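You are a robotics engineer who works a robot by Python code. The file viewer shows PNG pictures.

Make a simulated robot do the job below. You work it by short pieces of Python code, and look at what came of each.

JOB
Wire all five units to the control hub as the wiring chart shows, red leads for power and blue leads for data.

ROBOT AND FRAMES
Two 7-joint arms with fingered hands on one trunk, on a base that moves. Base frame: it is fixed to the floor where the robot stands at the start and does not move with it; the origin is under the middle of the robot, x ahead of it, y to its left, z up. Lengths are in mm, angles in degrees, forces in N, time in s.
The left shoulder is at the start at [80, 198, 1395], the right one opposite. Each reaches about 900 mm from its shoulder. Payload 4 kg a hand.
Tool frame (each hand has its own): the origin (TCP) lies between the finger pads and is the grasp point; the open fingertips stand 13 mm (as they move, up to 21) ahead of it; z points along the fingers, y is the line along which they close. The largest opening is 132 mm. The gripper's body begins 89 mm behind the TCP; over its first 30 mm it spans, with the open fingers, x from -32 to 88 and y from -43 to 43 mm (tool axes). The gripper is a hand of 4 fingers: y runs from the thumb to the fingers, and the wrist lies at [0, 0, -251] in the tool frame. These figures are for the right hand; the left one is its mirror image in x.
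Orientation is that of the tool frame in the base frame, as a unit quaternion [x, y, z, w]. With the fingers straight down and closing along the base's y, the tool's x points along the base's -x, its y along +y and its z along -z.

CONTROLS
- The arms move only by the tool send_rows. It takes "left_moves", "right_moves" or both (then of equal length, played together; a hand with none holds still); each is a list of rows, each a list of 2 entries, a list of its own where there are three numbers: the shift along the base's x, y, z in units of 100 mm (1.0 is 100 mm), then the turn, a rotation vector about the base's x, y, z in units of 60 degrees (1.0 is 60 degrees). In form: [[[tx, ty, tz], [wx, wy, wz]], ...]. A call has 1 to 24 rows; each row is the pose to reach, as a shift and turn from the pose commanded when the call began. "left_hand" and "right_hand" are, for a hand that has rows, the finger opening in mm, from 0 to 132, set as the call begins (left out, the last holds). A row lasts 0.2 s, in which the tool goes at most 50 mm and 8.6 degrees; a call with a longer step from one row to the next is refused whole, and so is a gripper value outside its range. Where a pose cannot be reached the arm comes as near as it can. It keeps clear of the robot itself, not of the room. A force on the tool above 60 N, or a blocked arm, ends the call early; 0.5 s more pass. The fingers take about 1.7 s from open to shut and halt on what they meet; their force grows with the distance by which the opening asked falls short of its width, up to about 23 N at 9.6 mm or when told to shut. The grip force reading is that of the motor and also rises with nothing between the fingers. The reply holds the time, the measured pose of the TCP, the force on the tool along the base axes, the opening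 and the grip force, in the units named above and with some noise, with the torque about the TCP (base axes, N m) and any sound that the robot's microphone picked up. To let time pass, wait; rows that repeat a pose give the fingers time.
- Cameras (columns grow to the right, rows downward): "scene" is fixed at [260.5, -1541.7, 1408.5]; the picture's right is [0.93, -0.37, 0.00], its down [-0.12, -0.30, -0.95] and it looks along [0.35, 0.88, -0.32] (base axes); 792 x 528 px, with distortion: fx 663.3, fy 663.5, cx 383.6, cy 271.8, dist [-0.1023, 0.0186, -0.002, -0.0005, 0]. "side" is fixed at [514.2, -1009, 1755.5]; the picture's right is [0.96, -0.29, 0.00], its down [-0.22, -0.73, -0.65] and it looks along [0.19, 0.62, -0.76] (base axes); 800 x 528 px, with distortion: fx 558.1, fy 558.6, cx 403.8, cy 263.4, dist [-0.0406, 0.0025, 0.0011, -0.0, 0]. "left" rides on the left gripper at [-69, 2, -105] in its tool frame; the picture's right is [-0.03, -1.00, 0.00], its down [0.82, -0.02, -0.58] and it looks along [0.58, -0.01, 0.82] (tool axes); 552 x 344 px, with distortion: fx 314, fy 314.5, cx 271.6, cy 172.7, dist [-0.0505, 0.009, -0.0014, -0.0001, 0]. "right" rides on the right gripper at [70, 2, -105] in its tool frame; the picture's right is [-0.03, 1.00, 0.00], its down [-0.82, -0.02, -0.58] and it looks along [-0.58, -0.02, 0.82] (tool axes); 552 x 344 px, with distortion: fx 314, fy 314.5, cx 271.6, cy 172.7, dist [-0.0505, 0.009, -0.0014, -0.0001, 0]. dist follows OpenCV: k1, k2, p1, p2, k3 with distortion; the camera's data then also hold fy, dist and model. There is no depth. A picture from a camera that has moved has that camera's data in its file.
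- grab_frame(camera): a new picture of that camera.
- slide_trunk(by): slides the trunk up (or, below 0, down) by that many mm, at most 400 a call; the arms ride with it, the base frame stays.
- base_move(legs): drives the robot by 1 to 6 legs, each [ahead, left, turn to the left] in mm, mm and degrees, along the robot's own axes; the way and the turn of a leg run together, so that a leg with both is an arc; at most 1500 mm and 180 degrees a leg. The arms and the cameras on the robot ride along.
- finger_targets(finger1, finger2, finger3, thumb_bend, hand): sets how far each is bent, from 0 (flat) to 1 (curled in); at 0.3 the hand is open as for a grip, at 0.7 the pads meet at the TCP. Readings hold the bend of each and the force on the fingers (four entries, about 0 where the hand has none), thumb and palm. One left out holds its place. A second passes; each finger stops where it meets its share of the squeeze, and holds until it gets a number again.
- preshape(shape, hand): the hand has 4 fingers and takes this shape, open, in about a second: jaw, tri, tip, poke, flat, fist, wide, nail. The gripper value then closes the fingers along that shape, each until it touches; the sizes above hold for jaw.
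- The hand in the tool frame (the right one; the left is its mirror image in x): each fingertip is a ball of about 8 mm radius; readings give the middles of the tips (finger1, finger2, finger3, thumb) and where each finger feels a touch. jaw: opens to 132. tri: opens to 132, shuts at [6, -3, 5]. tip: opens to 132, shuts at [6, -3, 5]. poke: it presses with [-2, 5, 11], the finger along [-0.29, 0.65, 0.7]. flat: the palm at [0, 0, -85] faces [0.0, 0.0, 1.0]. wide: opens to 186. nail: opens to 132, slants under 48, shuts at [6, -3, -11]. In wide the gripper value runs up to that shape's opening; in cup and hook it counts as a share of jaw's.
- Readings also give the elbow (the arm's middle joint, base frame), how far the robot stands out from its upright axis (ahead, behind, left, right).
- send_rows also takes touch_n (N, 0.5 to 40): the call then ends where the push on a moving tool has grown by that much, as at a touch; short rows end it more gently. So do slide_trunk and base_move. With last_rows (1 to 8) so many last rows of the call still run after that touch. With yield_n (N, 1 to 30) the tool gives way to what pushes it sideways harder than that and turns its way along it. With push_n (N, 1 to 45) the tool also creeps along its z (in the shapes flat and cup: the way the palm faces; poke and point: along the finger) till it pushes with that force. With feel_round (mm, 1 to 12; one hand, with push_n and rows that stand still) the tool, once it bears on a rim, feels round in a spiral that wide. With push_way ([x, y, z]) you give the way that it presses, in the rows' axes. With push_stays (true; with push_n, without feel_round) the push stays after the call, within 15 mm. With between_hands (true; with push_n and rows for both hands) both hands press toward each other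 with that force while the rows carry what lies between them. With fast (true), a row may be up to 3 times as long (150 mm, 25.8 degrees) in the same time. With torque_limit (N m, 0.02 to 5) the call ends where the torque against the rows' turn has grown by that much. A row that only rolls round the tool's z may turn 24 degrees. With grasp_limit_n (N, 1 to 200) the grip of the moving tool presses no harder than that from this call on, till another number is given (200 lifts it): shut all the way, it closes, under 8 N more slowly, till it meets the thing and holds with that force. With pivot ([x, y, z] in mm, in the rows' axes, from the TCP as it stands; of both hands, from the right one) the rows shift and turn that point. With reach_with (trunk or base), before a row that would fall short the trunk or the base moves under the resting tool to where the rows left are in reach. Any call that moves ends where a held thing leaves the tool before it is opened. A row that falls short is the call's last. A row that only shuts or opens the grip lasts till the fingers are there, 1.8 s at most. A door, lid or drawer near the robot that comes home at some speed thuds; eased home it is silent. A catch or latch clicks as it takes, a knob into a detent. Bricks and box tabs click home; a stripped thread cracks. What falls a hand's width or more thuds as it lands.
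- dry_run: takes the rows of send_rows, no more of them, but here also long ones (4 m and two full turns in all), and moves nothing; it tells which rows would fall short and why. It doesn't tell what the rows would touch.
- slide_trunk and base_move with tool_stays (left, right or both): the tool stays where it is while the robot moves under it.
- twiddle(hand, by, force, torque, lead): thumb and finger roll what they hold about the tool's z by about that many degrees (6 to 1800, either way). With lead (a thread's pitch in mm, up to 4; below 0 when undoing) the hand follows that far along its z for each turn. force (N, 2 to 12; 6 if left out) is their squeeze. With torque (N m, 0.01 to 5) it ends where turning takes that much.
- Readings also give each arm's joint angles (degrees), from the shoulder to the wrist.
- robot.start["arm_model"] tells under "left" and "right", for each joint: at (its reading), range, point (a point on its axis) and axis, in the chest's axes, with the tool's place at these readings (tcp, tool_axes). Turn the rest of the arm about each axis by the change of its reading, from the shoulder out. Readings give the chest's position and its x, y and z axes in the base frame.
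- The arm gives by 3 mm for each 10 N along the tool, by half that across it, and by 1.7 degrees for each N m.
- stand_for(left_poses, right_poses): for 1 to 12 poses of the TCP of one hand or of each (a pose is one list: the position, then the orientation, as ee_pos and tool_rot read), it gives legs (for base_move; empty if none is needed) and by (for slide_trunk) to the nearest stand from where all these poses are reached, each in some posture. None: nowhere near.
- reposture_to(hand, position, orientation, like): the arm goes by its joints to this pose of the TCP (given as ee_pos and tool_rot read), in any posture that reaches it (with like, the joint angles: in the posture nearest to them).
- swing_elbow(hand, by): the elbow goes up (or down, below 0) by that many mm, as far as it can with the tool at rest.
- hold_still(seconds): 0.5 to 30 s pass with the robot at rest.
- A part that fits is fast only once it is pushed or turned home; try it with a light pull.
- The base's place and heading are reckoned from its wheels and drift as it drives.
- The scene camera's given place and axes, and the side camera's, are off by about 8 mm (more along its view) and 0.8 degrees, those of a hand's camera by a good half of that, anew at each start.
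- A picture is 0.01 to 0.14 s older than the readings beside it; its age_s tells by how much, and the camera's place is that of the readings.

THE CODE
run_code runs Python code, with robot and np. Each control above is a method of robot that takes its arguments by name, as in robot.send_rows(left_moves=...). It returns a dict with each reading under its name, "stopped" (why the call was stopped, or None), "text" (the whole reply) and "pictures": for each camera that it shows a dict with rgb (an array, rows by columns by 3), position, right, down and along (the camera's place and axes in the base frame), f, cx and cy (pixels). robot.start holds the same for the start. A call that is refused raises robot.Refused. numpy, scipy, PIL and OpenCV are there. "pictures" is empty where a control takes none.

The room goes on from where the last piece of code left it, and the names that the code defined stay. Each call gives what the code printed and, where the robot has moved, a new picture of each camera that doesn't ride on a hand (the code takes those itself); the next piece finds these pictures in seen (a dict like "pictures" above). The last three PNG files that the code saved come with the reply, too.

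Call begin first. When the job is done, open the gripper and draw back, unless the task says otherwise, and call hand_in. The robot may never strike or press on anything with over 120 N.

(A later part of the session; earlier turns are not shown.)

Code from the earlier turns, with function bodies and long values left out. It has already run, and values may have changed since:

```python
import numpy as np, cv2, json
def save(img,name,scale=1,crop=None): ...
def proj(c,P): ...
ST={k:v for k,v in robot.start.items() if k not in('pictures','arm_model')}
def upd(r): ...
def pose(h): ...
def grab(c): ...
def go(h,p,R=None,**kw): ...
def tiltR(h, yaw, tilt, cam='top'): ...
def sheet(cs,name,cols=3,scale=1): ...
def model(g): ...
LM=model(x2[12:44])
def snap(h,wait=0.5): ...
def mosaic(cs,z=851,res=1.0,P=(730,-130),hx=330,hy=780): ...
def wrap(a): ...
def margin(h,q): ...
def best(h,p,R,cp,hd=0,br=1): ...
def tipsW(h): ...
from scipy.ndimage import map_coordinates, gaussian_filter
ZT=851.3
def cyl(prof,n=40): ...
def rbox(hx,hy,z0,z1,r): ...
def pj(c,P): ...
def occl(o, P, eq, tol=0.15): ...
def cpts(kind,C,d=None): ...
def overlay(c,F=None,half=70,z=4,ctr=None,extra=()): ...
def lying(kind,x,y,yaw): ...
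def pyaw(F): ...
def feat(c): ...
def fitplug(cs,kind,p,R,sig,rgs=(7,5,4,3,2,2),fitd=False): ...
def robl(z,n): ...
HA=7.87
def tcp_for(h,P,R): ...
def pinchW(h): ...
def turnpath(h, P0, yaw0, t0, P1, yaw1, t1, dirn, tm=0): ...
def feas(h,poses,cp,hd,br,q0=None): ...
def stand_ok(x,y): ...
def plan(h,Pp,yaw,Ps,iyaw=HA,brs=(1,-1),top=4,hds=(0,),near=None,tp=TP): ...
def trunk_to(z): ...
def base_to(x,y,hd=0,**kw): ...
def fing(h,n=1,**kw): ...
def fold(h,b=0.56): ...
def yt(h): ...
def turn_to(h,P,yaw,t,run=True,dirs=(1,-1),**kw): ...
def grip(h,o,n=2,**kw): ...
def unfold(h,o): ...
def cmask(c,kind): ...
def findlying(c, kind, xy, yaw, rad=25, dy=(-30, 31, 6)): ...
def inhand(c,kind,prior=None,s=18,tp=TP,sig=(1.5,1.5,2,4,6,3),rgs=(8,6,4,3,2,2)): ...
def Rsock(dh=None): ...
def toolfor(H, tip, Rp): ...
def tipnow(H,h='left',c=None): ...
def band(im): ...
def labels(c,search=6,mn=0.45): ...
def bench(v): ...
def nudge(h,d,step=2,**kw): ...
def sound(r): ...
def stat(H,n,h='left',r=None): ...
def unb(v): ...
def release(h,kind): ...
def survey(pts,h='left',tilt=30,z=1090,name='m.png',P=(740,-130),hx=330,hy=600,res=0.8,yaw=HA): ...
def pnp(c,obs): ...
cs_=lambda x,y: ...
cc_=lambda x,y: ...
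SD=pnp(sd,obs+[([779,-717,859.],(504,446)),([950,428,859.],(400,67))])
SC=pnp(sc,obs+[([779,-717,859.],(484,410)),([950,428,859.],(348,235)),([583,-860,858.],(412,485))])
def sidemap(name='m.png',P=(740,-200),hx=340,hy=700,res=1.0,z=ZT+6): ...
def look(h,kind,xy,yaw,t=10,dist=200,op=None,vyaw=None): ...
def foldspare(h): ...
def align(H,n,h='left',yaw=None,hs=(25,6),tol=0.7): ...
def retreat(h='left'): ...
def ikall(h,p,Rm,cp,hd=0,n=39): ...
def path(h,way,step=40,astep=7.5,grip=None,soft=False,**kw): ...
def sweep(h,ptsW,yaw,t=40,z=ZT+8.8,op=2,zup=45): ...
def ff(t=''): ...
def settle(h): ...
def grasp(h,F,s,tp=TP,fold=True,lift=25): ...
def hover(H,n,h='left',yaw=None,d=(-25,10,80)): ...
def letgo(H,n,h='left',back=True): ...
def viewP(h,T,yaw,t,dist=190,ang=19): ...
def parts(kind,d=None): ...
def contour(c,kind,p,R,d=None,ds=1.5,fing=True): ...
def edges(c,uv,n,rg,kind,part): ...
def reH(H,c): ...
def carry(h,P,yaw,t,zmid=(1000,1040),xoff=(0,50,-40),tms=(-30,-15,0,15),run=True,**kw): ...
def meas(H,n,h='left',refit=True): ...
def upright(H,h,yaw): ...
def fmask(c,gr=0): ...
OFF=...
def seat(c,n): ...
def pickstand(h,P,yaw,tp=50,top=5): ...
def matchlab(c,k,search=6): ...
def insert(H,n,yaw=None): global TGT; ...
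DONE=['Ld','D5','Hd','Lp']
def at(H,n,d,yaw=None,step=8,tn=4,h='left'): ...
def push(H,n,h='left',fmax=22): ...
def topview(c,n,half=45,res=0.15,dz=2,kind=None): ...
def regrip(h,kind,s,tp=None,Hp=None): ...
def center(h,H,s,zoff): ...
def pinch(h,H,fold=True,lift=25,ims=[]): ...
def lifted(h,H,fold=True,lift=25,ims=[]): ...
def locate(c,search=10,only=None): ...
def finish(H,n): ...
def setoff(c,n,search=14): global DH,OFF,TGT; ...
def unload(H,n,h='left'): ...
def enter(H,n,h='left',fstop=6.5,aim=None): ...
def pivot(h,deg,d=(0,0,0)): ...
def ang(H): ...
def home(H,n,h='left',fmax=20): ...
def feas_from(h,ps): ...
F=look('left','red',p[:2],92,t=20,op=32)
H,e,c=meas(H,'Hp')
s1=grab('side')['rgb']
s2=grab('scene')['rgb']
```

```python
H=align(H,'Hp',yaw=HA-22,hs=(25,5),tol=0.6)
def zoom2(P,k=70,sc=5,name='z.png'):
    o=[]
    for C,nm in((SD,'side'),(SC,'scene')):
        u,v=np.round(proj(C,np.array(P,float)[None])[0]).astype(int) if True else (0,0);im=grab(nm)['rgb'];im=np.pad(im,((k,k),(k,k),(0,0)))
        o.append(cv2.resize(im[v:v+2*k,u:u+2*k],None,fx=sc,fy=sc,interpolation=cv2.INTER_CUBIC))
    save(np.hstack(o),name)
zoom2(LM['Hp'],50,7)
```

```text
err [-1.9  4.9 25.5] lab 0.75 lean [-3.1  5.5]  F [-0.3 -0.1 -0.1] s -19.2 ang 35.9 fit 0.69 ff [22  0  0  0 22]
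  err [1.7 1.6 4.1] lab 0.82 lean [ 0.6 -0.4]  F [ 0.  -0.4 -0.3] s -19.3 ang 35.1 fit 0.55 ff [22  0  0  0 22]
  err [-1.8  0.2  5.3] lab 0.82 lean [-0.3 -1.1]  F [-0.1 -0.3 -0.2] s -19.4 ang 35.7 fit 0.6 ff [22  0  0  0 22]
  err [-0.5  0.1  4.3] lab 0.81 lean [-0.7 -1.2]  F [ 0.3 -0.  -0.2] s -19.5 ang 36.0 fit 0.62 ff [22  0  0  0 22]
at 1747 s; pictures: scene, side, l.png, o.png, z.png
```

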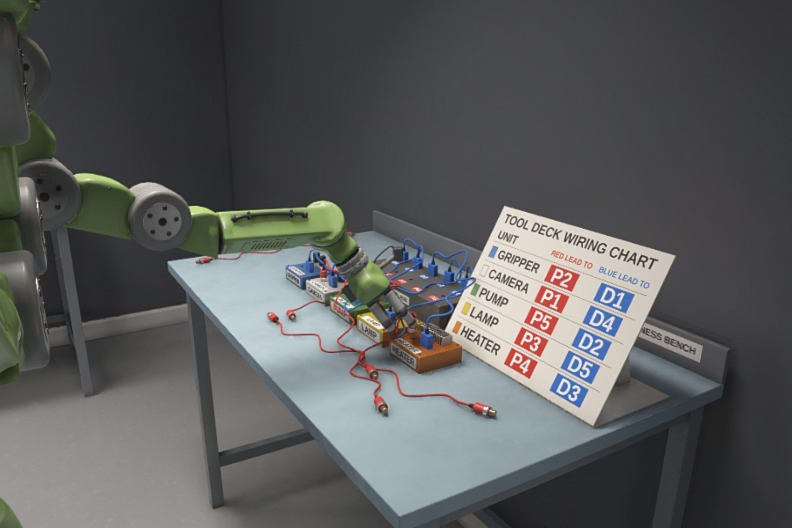

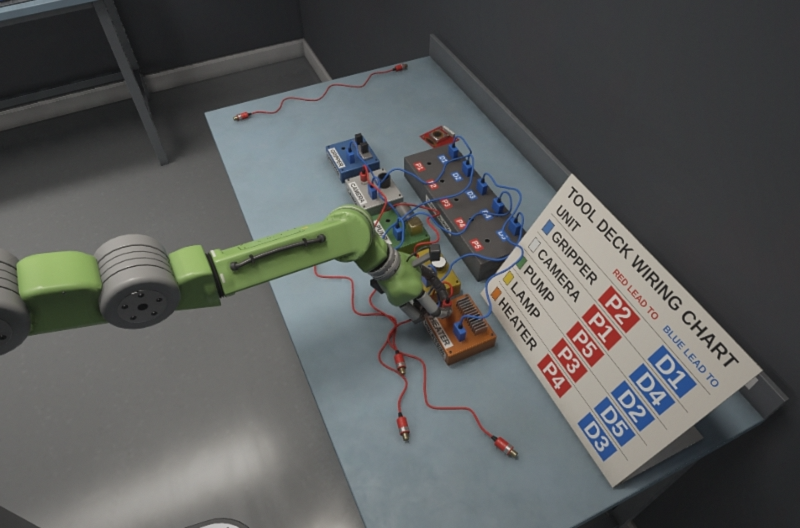

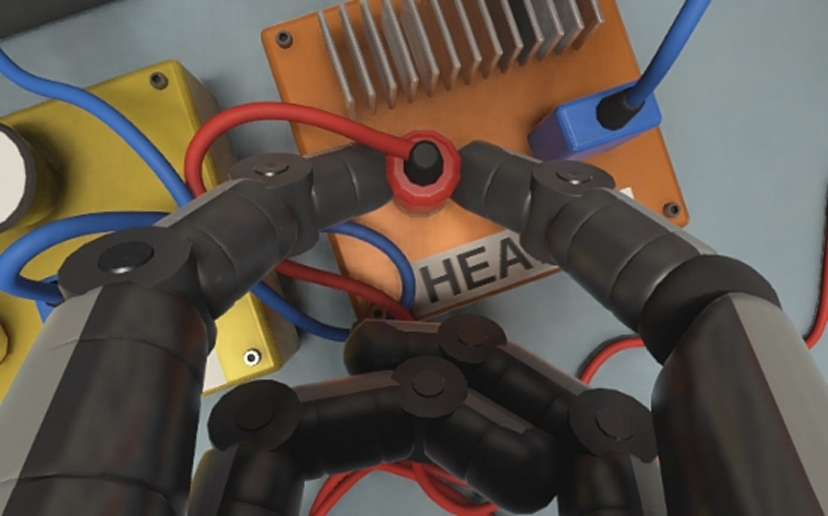

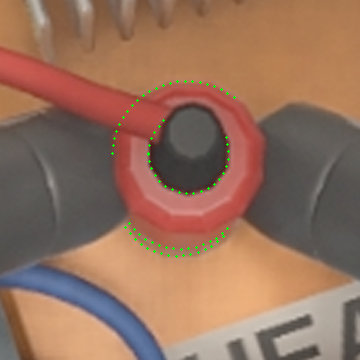

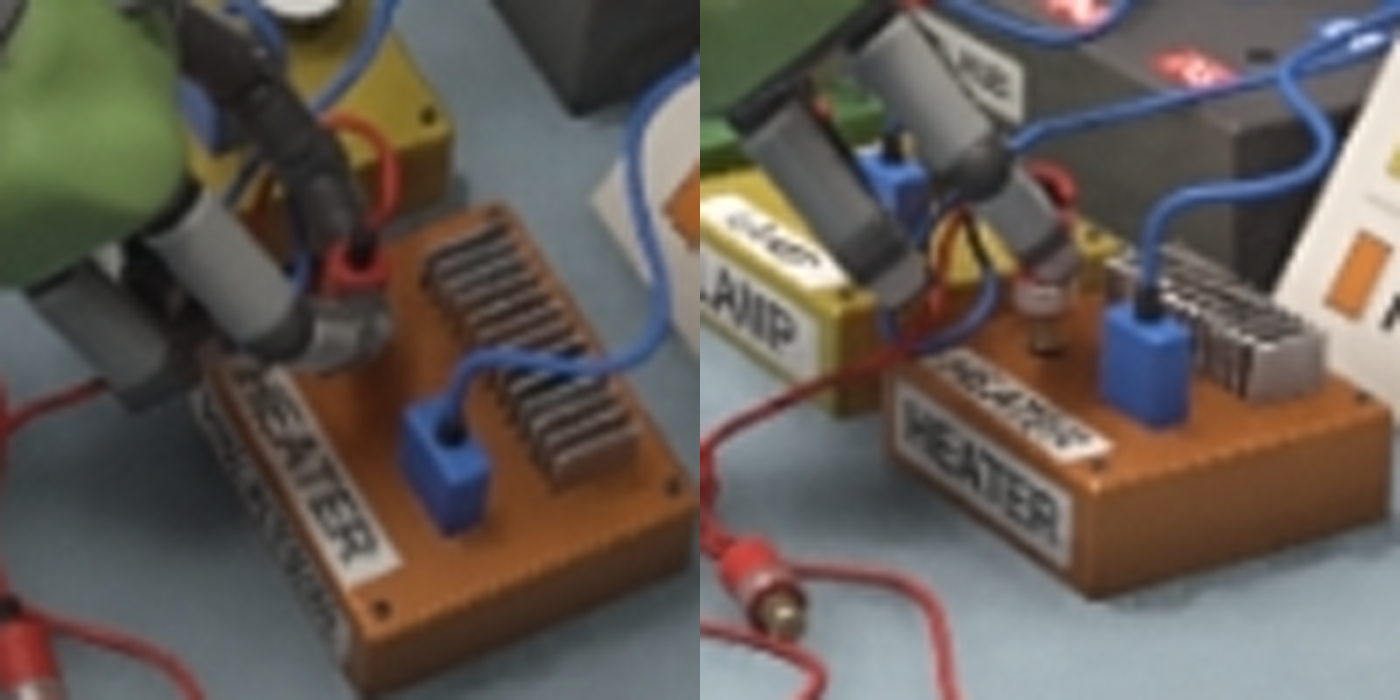

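```python
H,e=enter(H,'Hp')
```

```text
err [-0.6 -0.2  4.3] lab 0.82 lean [-0.9 -1.4]  F [ 0.1 -0.1  0.2] s -19.6 ang 36.1 fit 0.61 ff [22  0  0  0 22]
  err [-1.2  0.2  2.8] lab 0.81 lean [-0.6 -1.1]  F [-0.2 -0.3  0.2] s -19.7 ang 35.9 fit 0.57 ff [22  0  0  0 22]
  err [0.7 1.3 2.4] lab 0.81 lean [ 1.1 -0.7]  F [ 0.1  0.2 -0. ] s -19.7 ang 34.4 fit 0.62 ff [22  0  0  0 22]
  err [0.7 1.2 0.9] lab 0.78 lean [ 1.5 -0.1]  F [0.8 1.4 0.8] s -19.8 ang 34.3 fit 0.6 ff [23  0  0  0 22]
  err [-0.4  0.9 -1.1] lab 0.79 lean [ 2.5 -0.4]  F [1.3 1.9 3.4] s -19.7 ang 33.6 fit 0.65 ff [24  0  0  0 22]
  err [ 0.4  1.1 -2. ] lab 0.77 lean [ 2.2 -0.4]  F [0.8 1.4 4.2] s -19.7 ang 33.9 fit 0.63 ff [24  0  0  0 22]
  err [ 0.5  1.1 -2.1] lab 0.76 lean [ 1.4 -0.1]  F [0.3 1.9 5.3] s -19.8 ang 34.8 fit 0.64 ff [24  0  0  0 23]
  err [ 0.2  0.8 -4.2] lab 0.75 lean [ 0.5 -0.2]  F [-0.   1.5  7.3] s -19.8 ang 35.7 fit 0.61 ff [25  0  0  0 23]
at 1756 s; pictures: scene, side, l.png, o.png
```

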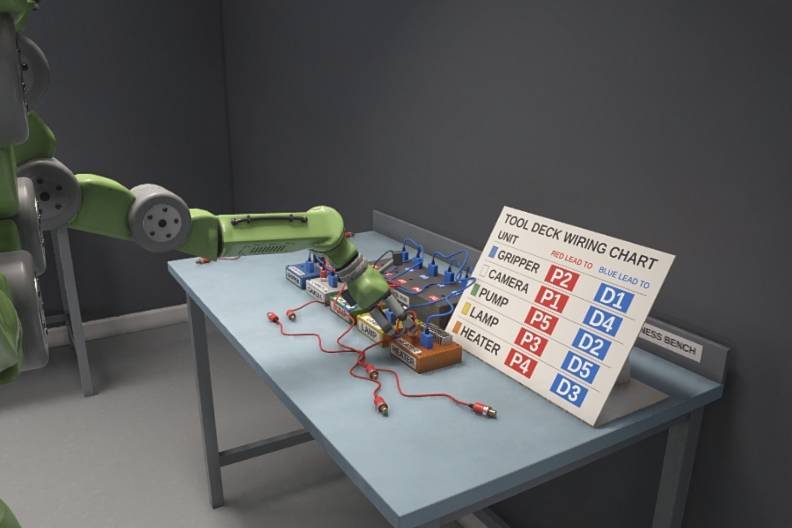

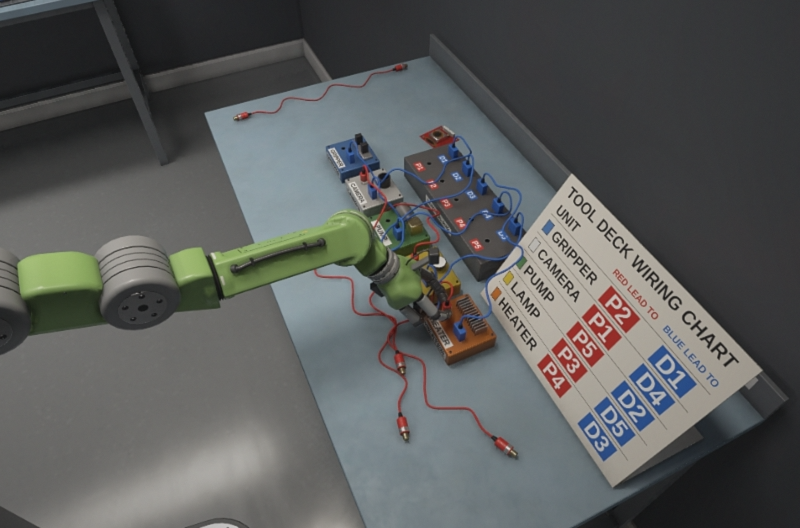

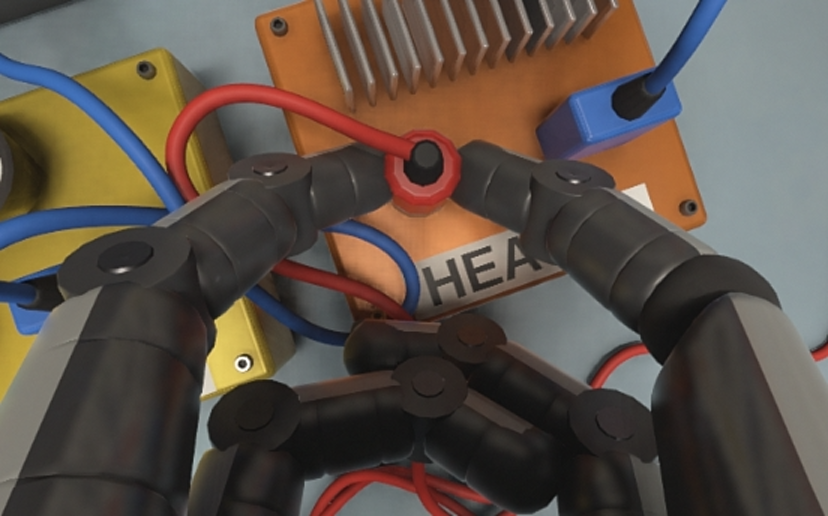

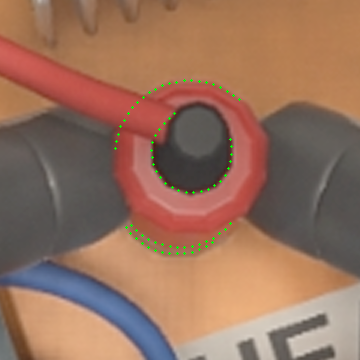

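```python
H,ok=home(H,'Hp');print(ok)
if ok: DONE.append('Hp');letgo(H,'Hp')
```

```text
err [ 0.2  0.8 -4.3] lab 0.75 lean [ 0.5 -0.2]  F [0.2 1.4 7.1] s -19.9 ang 35.6 fit 0.6 ff [25  0  0  0 23]
  err [ 0.6  1.1 -4.5] lab 0.75 lean [ 1.5 -0.3]  F [0.2 1.1 9.3] s -19.9 ang 35.1 fit 0.6 ff [25  0  0  0 24]
  err [ 0.5  0.8 -6. ] lab 0.73 lean [ 0.7 -0.4]  F [-0.3  1.3 10.6] s -19.9 ang 35.8 fit 0.6 ff [25  0  0  0 25]
  err [-0.3  0.4 -9.8] lab 0.72 lean [-0.7 -0.5]  F [-0.1  0.4 10.5] s -20.0 ang 37.0 fit 0.68 ff [25  0  0  0 26]
['heard: snap']
  err [ -0.1   0.6 -10. ] lab 0.72 lean [-0.4 -0.2]  F [-1.1 -0.1 12.9] s -20.0 ang 37.1 fit 0.64 ff [26  0  0  0 26]
HOME z -9.8 -10.0
True
  err [-0.3  0.3 -8.8] lab 0.73 lean [ 0.  -0.9]  F [1.5 0.9 4.1] s -20.0 ang 35.8 fit 0.64 ff [25  0  0  0 24]
  err [-0.2  0.2 -8.5] lab 0.74 lean [ 0.6 -1.1]  F [0.8 0.1 0.6] s -20.1 ang 34.8 fit 0.68 ff [24  0  0  0 24]
  err [ 0.2  0.6 -8.6] lab 0.72 lean [ 1.1 -0.8]  F [-0.4 -0.8 -2.2] s -20.1 ang 34.4 fit 0.64 ff [22  0  0  0 24]
open [-17.9, 26.5, 5.4] [-18.8, -25.5, -0.9] [0.0, 0.1, 0.1, 0.0, 0.0, 0.0] []
None [] [0.1, 0.34, -0.04]
at 1776 s; pictures: scene, side, o.png, l.png
```

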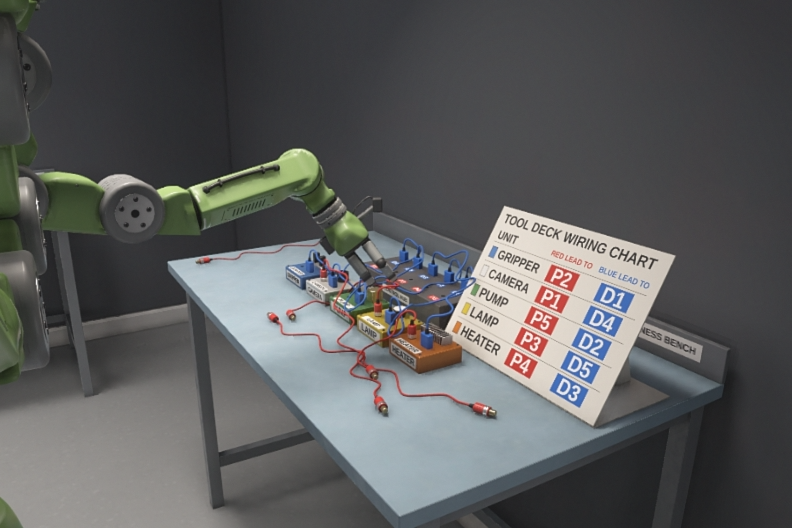

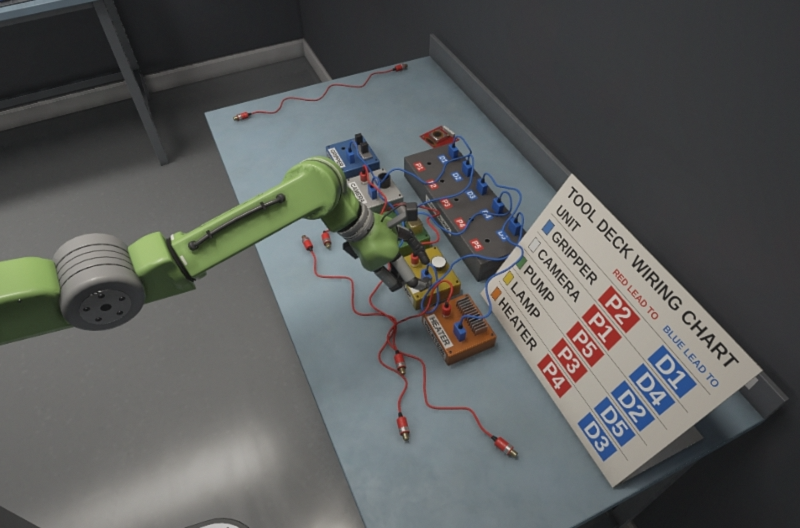

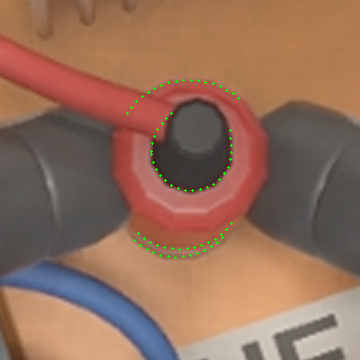

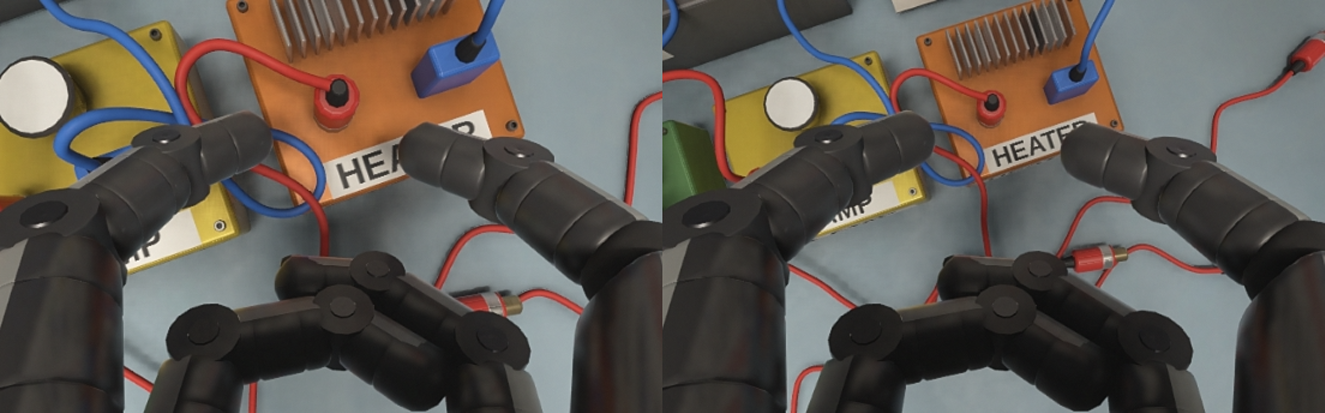

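```python
go('left',pose('left')[0]+[0,0,30]);unfold('left',110)
cs=survey([(690,-440),(690,-560)],z=1010,P=(660,-520),hx=140,hy=260,res=0.38,tilt=27)
sheet(cs,'l.png',2,1.3)
```

```text
turn [(46, 22, 0)]
turn [(33, 0, 0)]
at 1790 s; pictures: scene, side, m.png, l.png
```

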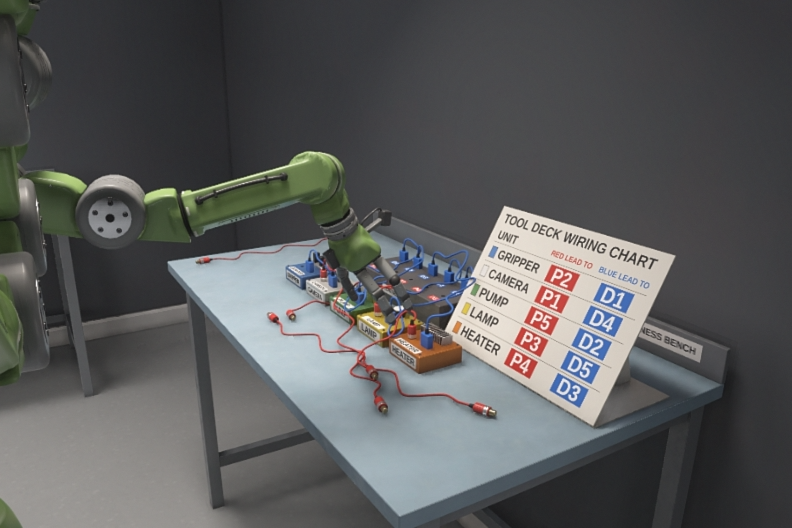

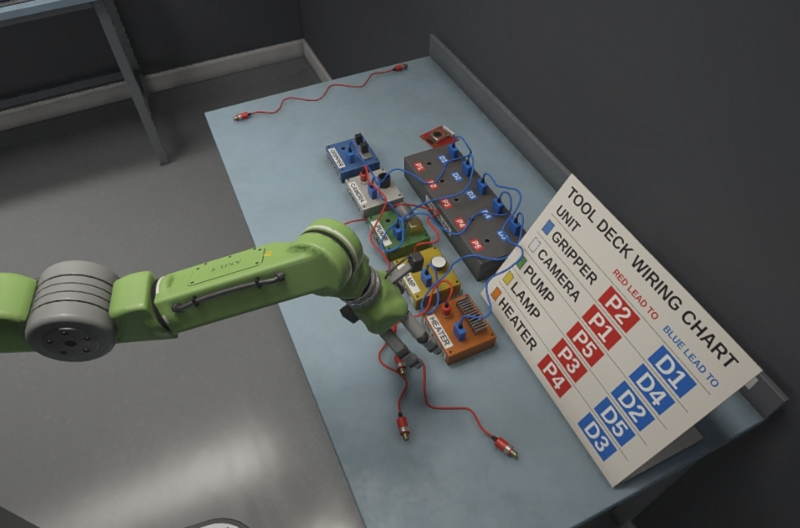

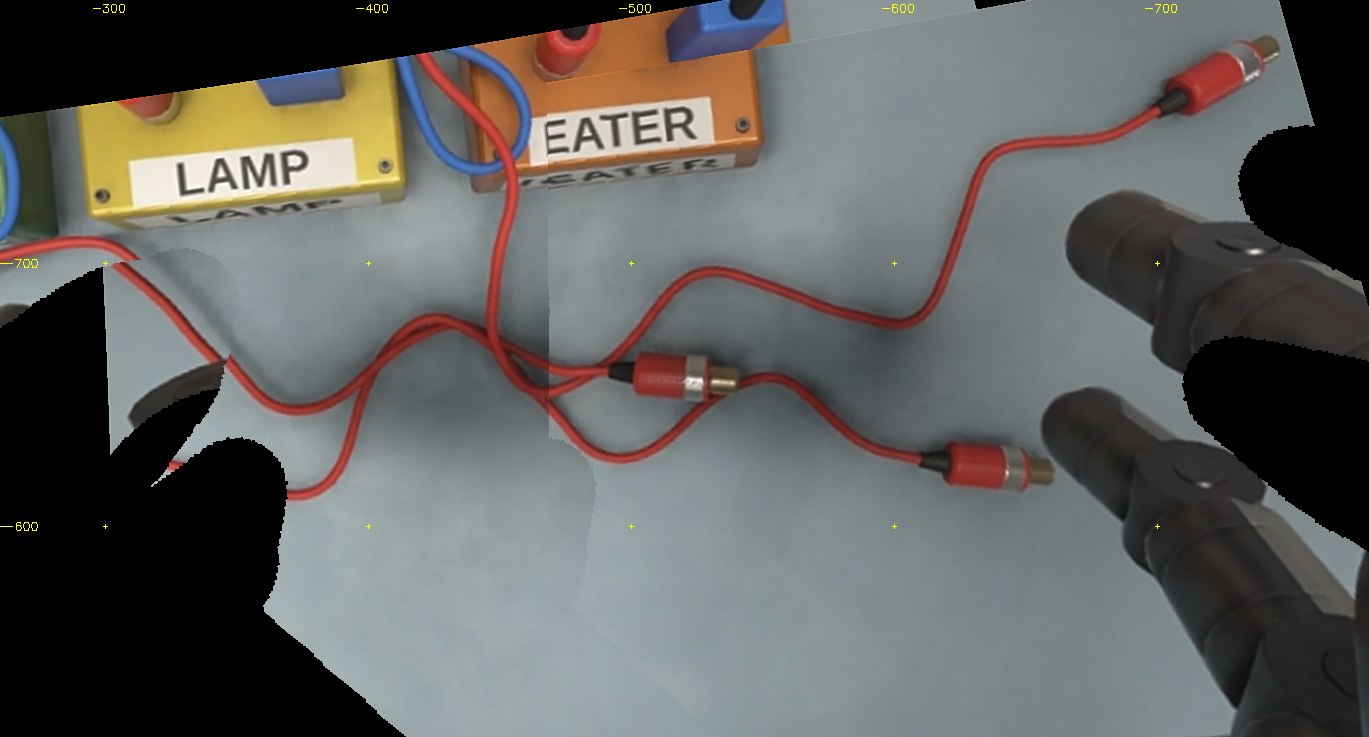

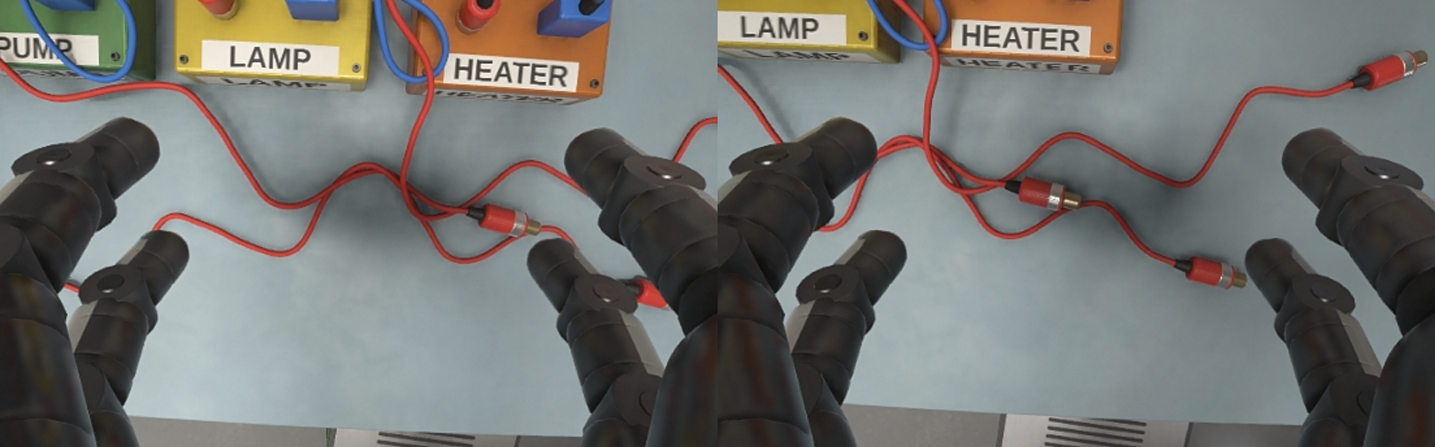

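```python
G=np.array([644,-372,853.])+OFF
grip('left',24)
carry('left',viewP('left',G,90,25,200)+[0,0,20],90,25,zmid=(1030,1070))
c=snap('left');save(c,'l.png',1.5)
im=mosaic([c],ZT+2,0.25,G[:2],80,130);u=im.shape[1]//2;v=im.shape[0]//2;cv2.drawMarker(im,(u,v),(0,255,0),0,15);save(im,'m.png');print(G)
```

```text
carry [[30.6, -97.9, -30.0, 1030.0, 0.0, 0.0], [22.0, -97.9, -30.0, 1070.0, 0.0, 0.0]]
[ 650.84 -398.08  853.  ]
at 1802 s; pictures: scene, side, l.png, m.png
```

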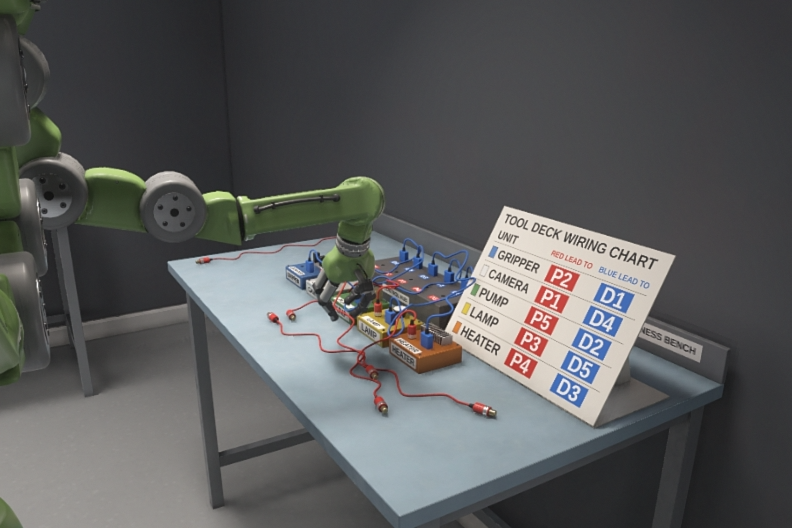

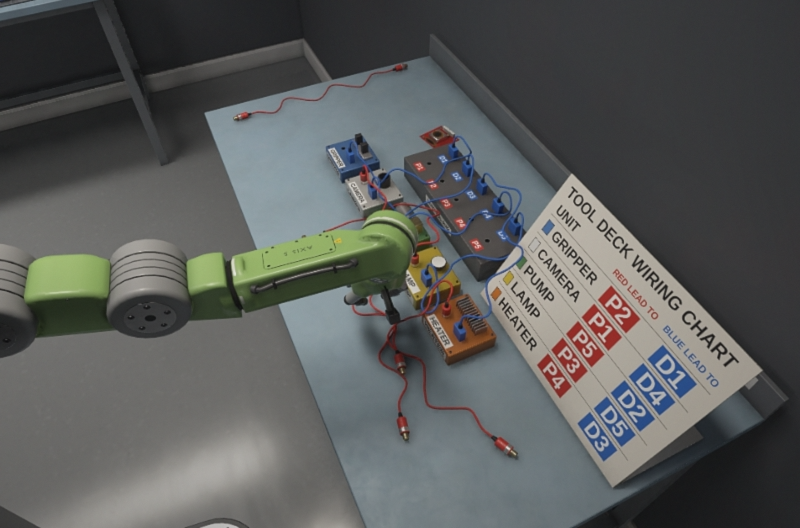

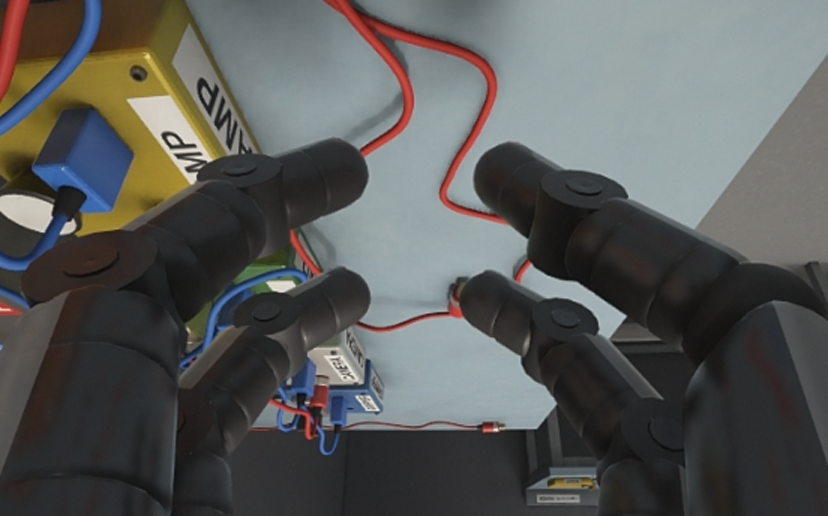

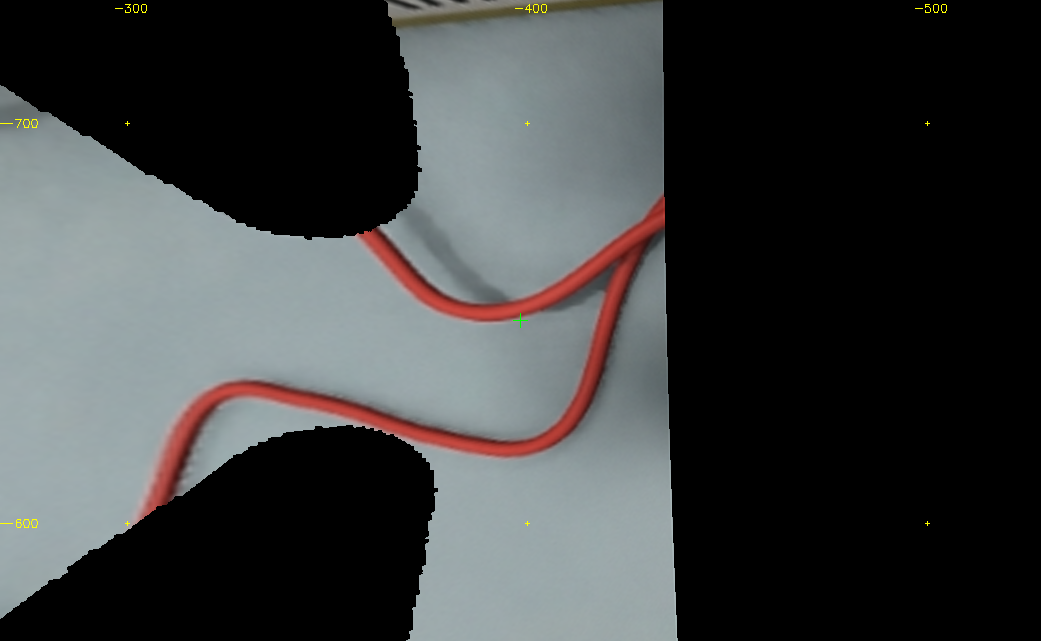

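```python
c1=c;nudge('left',[-45,0,0],step=15);c2=snap('left')
def redness(c):
    a=c['rgb'].astype(np.float32);return np.clip((a[...,0]-a[...,1])/(a.sum(2)+20)*4,0,1)
def cabx(c,y,z,x0,w=18):
    xs=np.arange(x0-w,x0+w,.2);uv=pj(c,np.c_[xs,xs*0+y,xs*0+z]);r=map_coordinates(redness(c),[uv[:,1],uv[:,0]],order=1);r=np.clip(r-.3,0,1);return (xs*r).sum()/(r.sum()+1e-9)
for y in(-410,-404,-398,-392,-386):
    zs=np.arange(853,880,1.);d=np.array([cabx(c1,y,z,657,14)-cabx(c2,y,z,657,14) for z in zs]);i=np.abs(d).argmin();print(y,zs[i],round(cabx(c1,y,zs[i],657,14),1),round(d[i],2))
save(c2,'l.png',1.5)
```

```text
-410 860.0 656.2 -0.03
-404 860.0 653.9 -0.13
-398 862.0 652.7 0.12
-392 863.0 653.5 0.14
-386 864.0 656.7 0.09
at 1803 s; pictures: scene, side, l.png
```

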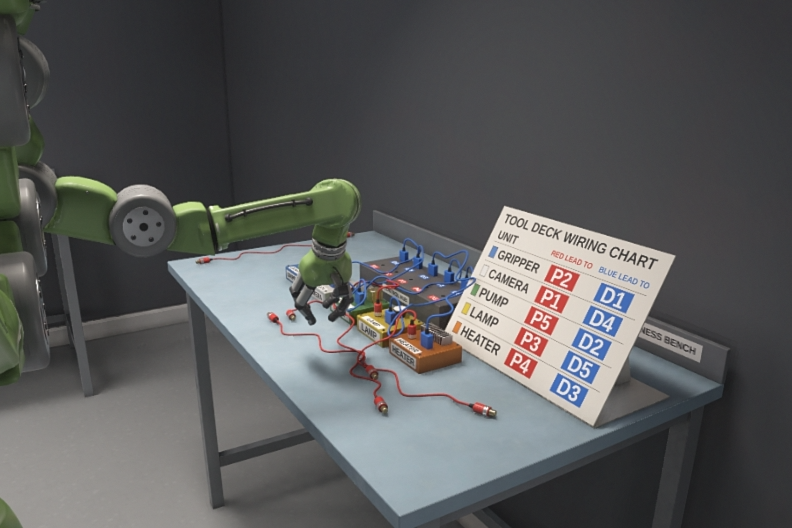

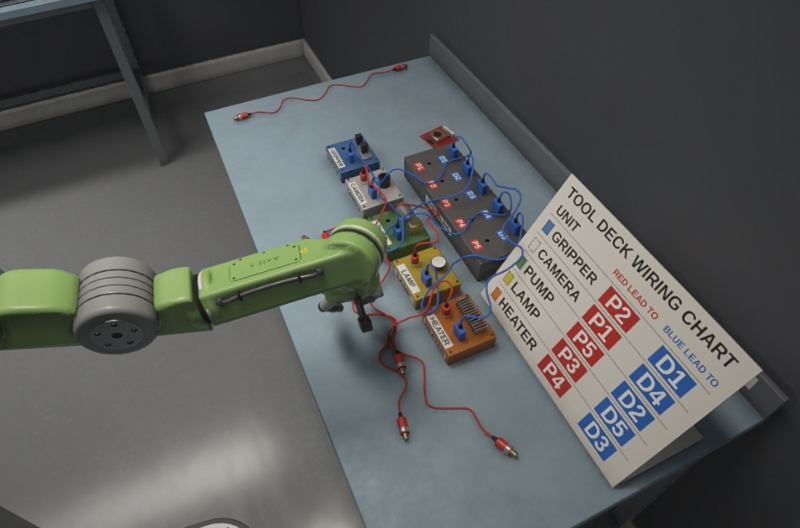

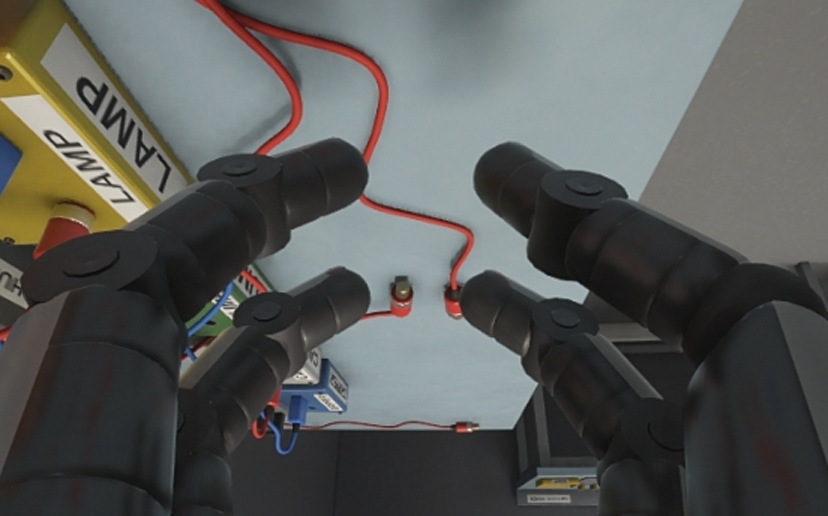

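```python
G=np.array([652.5,-397,861.8]);R=tiltR('left',90,35,'low');grip('left',20)
turn_to('left',G+[0,0,45],90,35)
r=go('left',tcp_for('left',G+[0,0,10],R),R,step=6,touch_n=3,soft=True);print(r['stopped'])
r=go('left',tcp_for('left',G,R),R,step=2,touch_n=3,soft=True);print(r['stopped'],pinchW('left'));a=snap('left')
for o in(12,6,0): grip('left',o,3);upd(robot.hold_still(seconds=0.8))
b=snap('left');print(ST['left_finger forces'],ST['left_opening'],ST['left_fingertips'],ST['left_mean force'])
sheet([a,b],'l.png',2,1.3)
```

```text
turn [(39, 0, 0)]
None
None [ 651.61 -398.2   863.1 ]
[0.0, 0.0, 0.1, 0.1, 0.0, 0.1] 2.2 [[-18.0, 5.0, 4.2], [18.3, 4.2, 2.8], [17.9, -5.1, 3.0], [-19.0, -5.2, 2.6]] [0.42, -0.32, 0.03]
at 1817 s; pictures: scene, side, l.png
```

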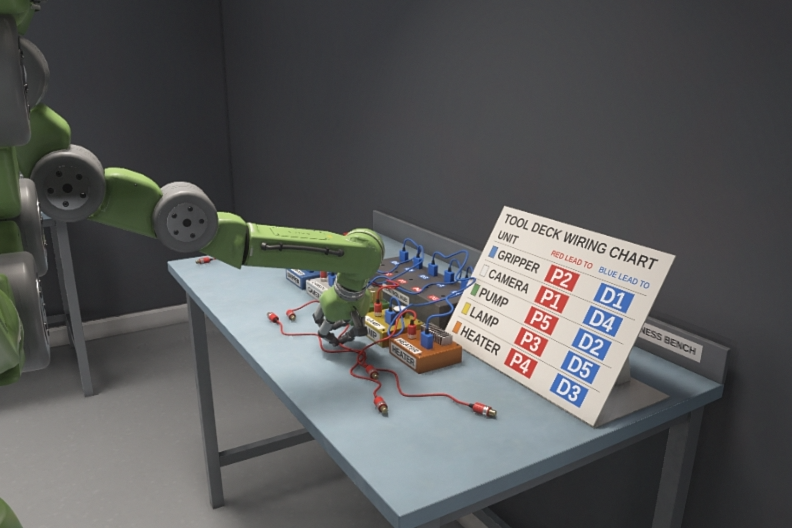

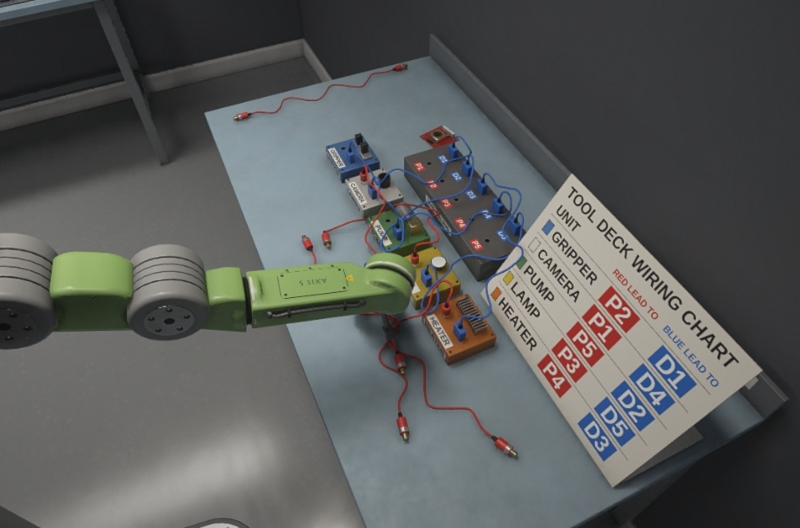

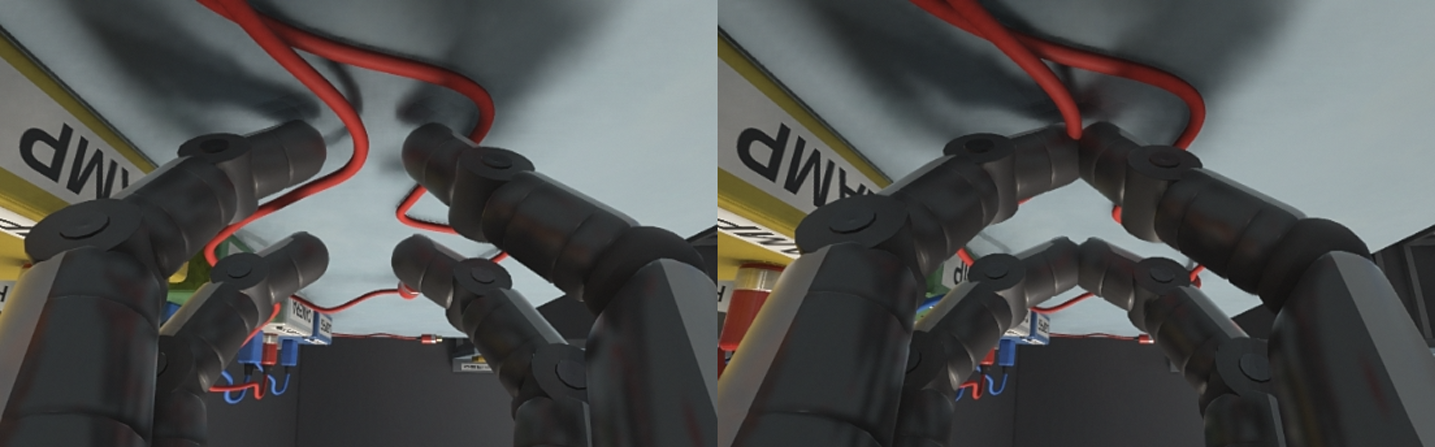

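```python
for i in range(6):
    nudge('left',[0,0,-1.5],step=1);upd(robot.hold_still(seconds=0.5));Fz=ST['left_mean force'][2];print(pinchW('left'),ST['left_mean force'],ST['left_finger forces'])
    if Fz>1.8: break
a=snap('left')
r=nudge('left',[-4,25,0],step=4);b=snap('left');print(pinchW('left'),ST['left_mean force'],ST['left_finger forces'])
sheet([a,b],'l.png',2,1.3);zoom2([660,-450,858],70,5)
```

```text
[ 652.33 -397.11  861.01] [0.15, -0.14, -0.15] [0.0, 0.1, 0.1, 0.0, 0.0, 0.0]
[ 652.43 -396.91  860.01] [0.61, -0.01, 0.43] [0.1, 0.0, 0.1, 0.0, 1.1, 0.0]
[ 652.83 -397.11  859.71] [-0.66, 1.1, 3.25] [0.0, 0.0, 0.0, 0.0, 4.4, 0.0]
[ 648.34 -372.9   859.7 ] [0.57, -1.16, 2.84] [0.0, 0.1, 0.0, 0.0, 3.8, 0.0]
at 1824 s; pictures: scene, side, l.png, z.png
```

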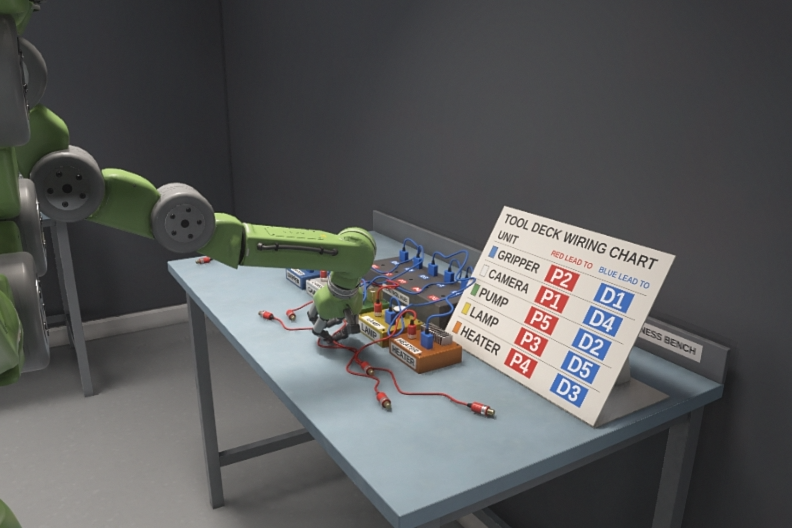

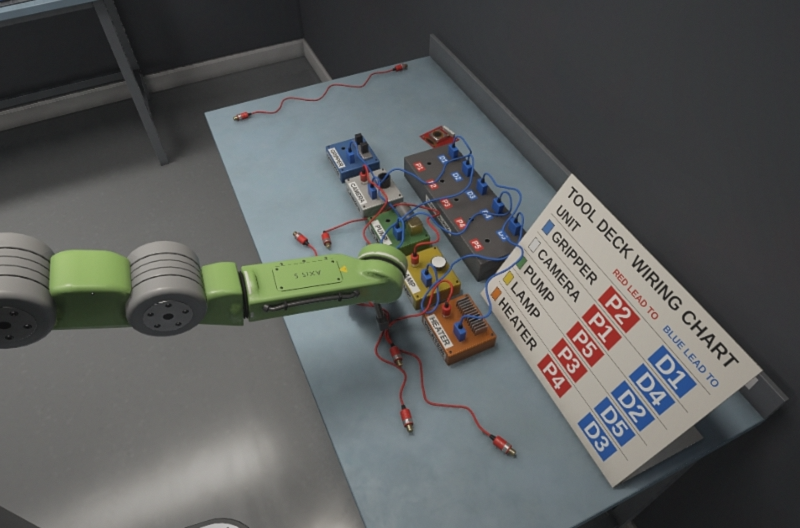

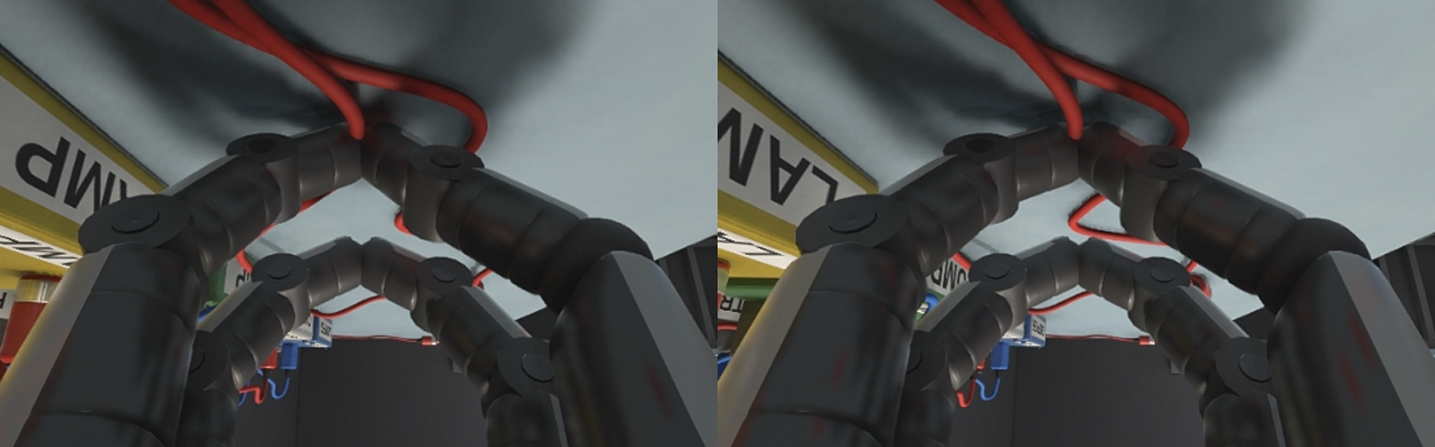

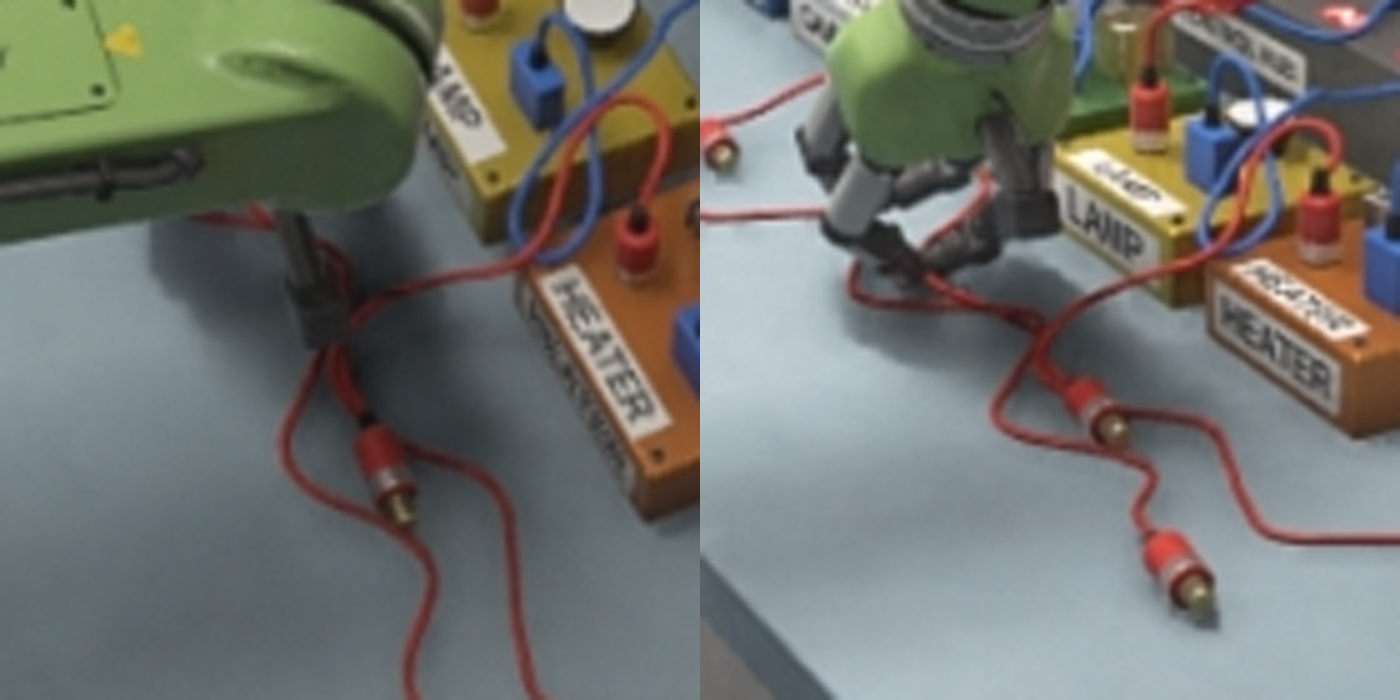

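```python
r=nudge('left',[0,0,14],step=3);a=snap('left');print(ST['left_mean force'],ST['left_finger forces'])
r=nudge('left',[0,40,0],step=4,touch_n=3);b=snap('left');print(r['stopped'],pinchW('left'),ST['left_mean force'],ST['left_finger forces'])
sheet([a,b],'l.png',2,1.3);zoom2([660,-430,858],70,5)
```

```text
[-0.04, 0.09, -0.16] [0.0, 0.0, 0.1, 0.0, 0.0, 0.0]
None [ 649.22 -332.68  872.19] [-0.16, -0.23, -0.26] [0.0, 0.1, 0.0, 0.0, 0.0, 0.1]
at 1829 s; pictures: scene, side, l.png, z.png
```

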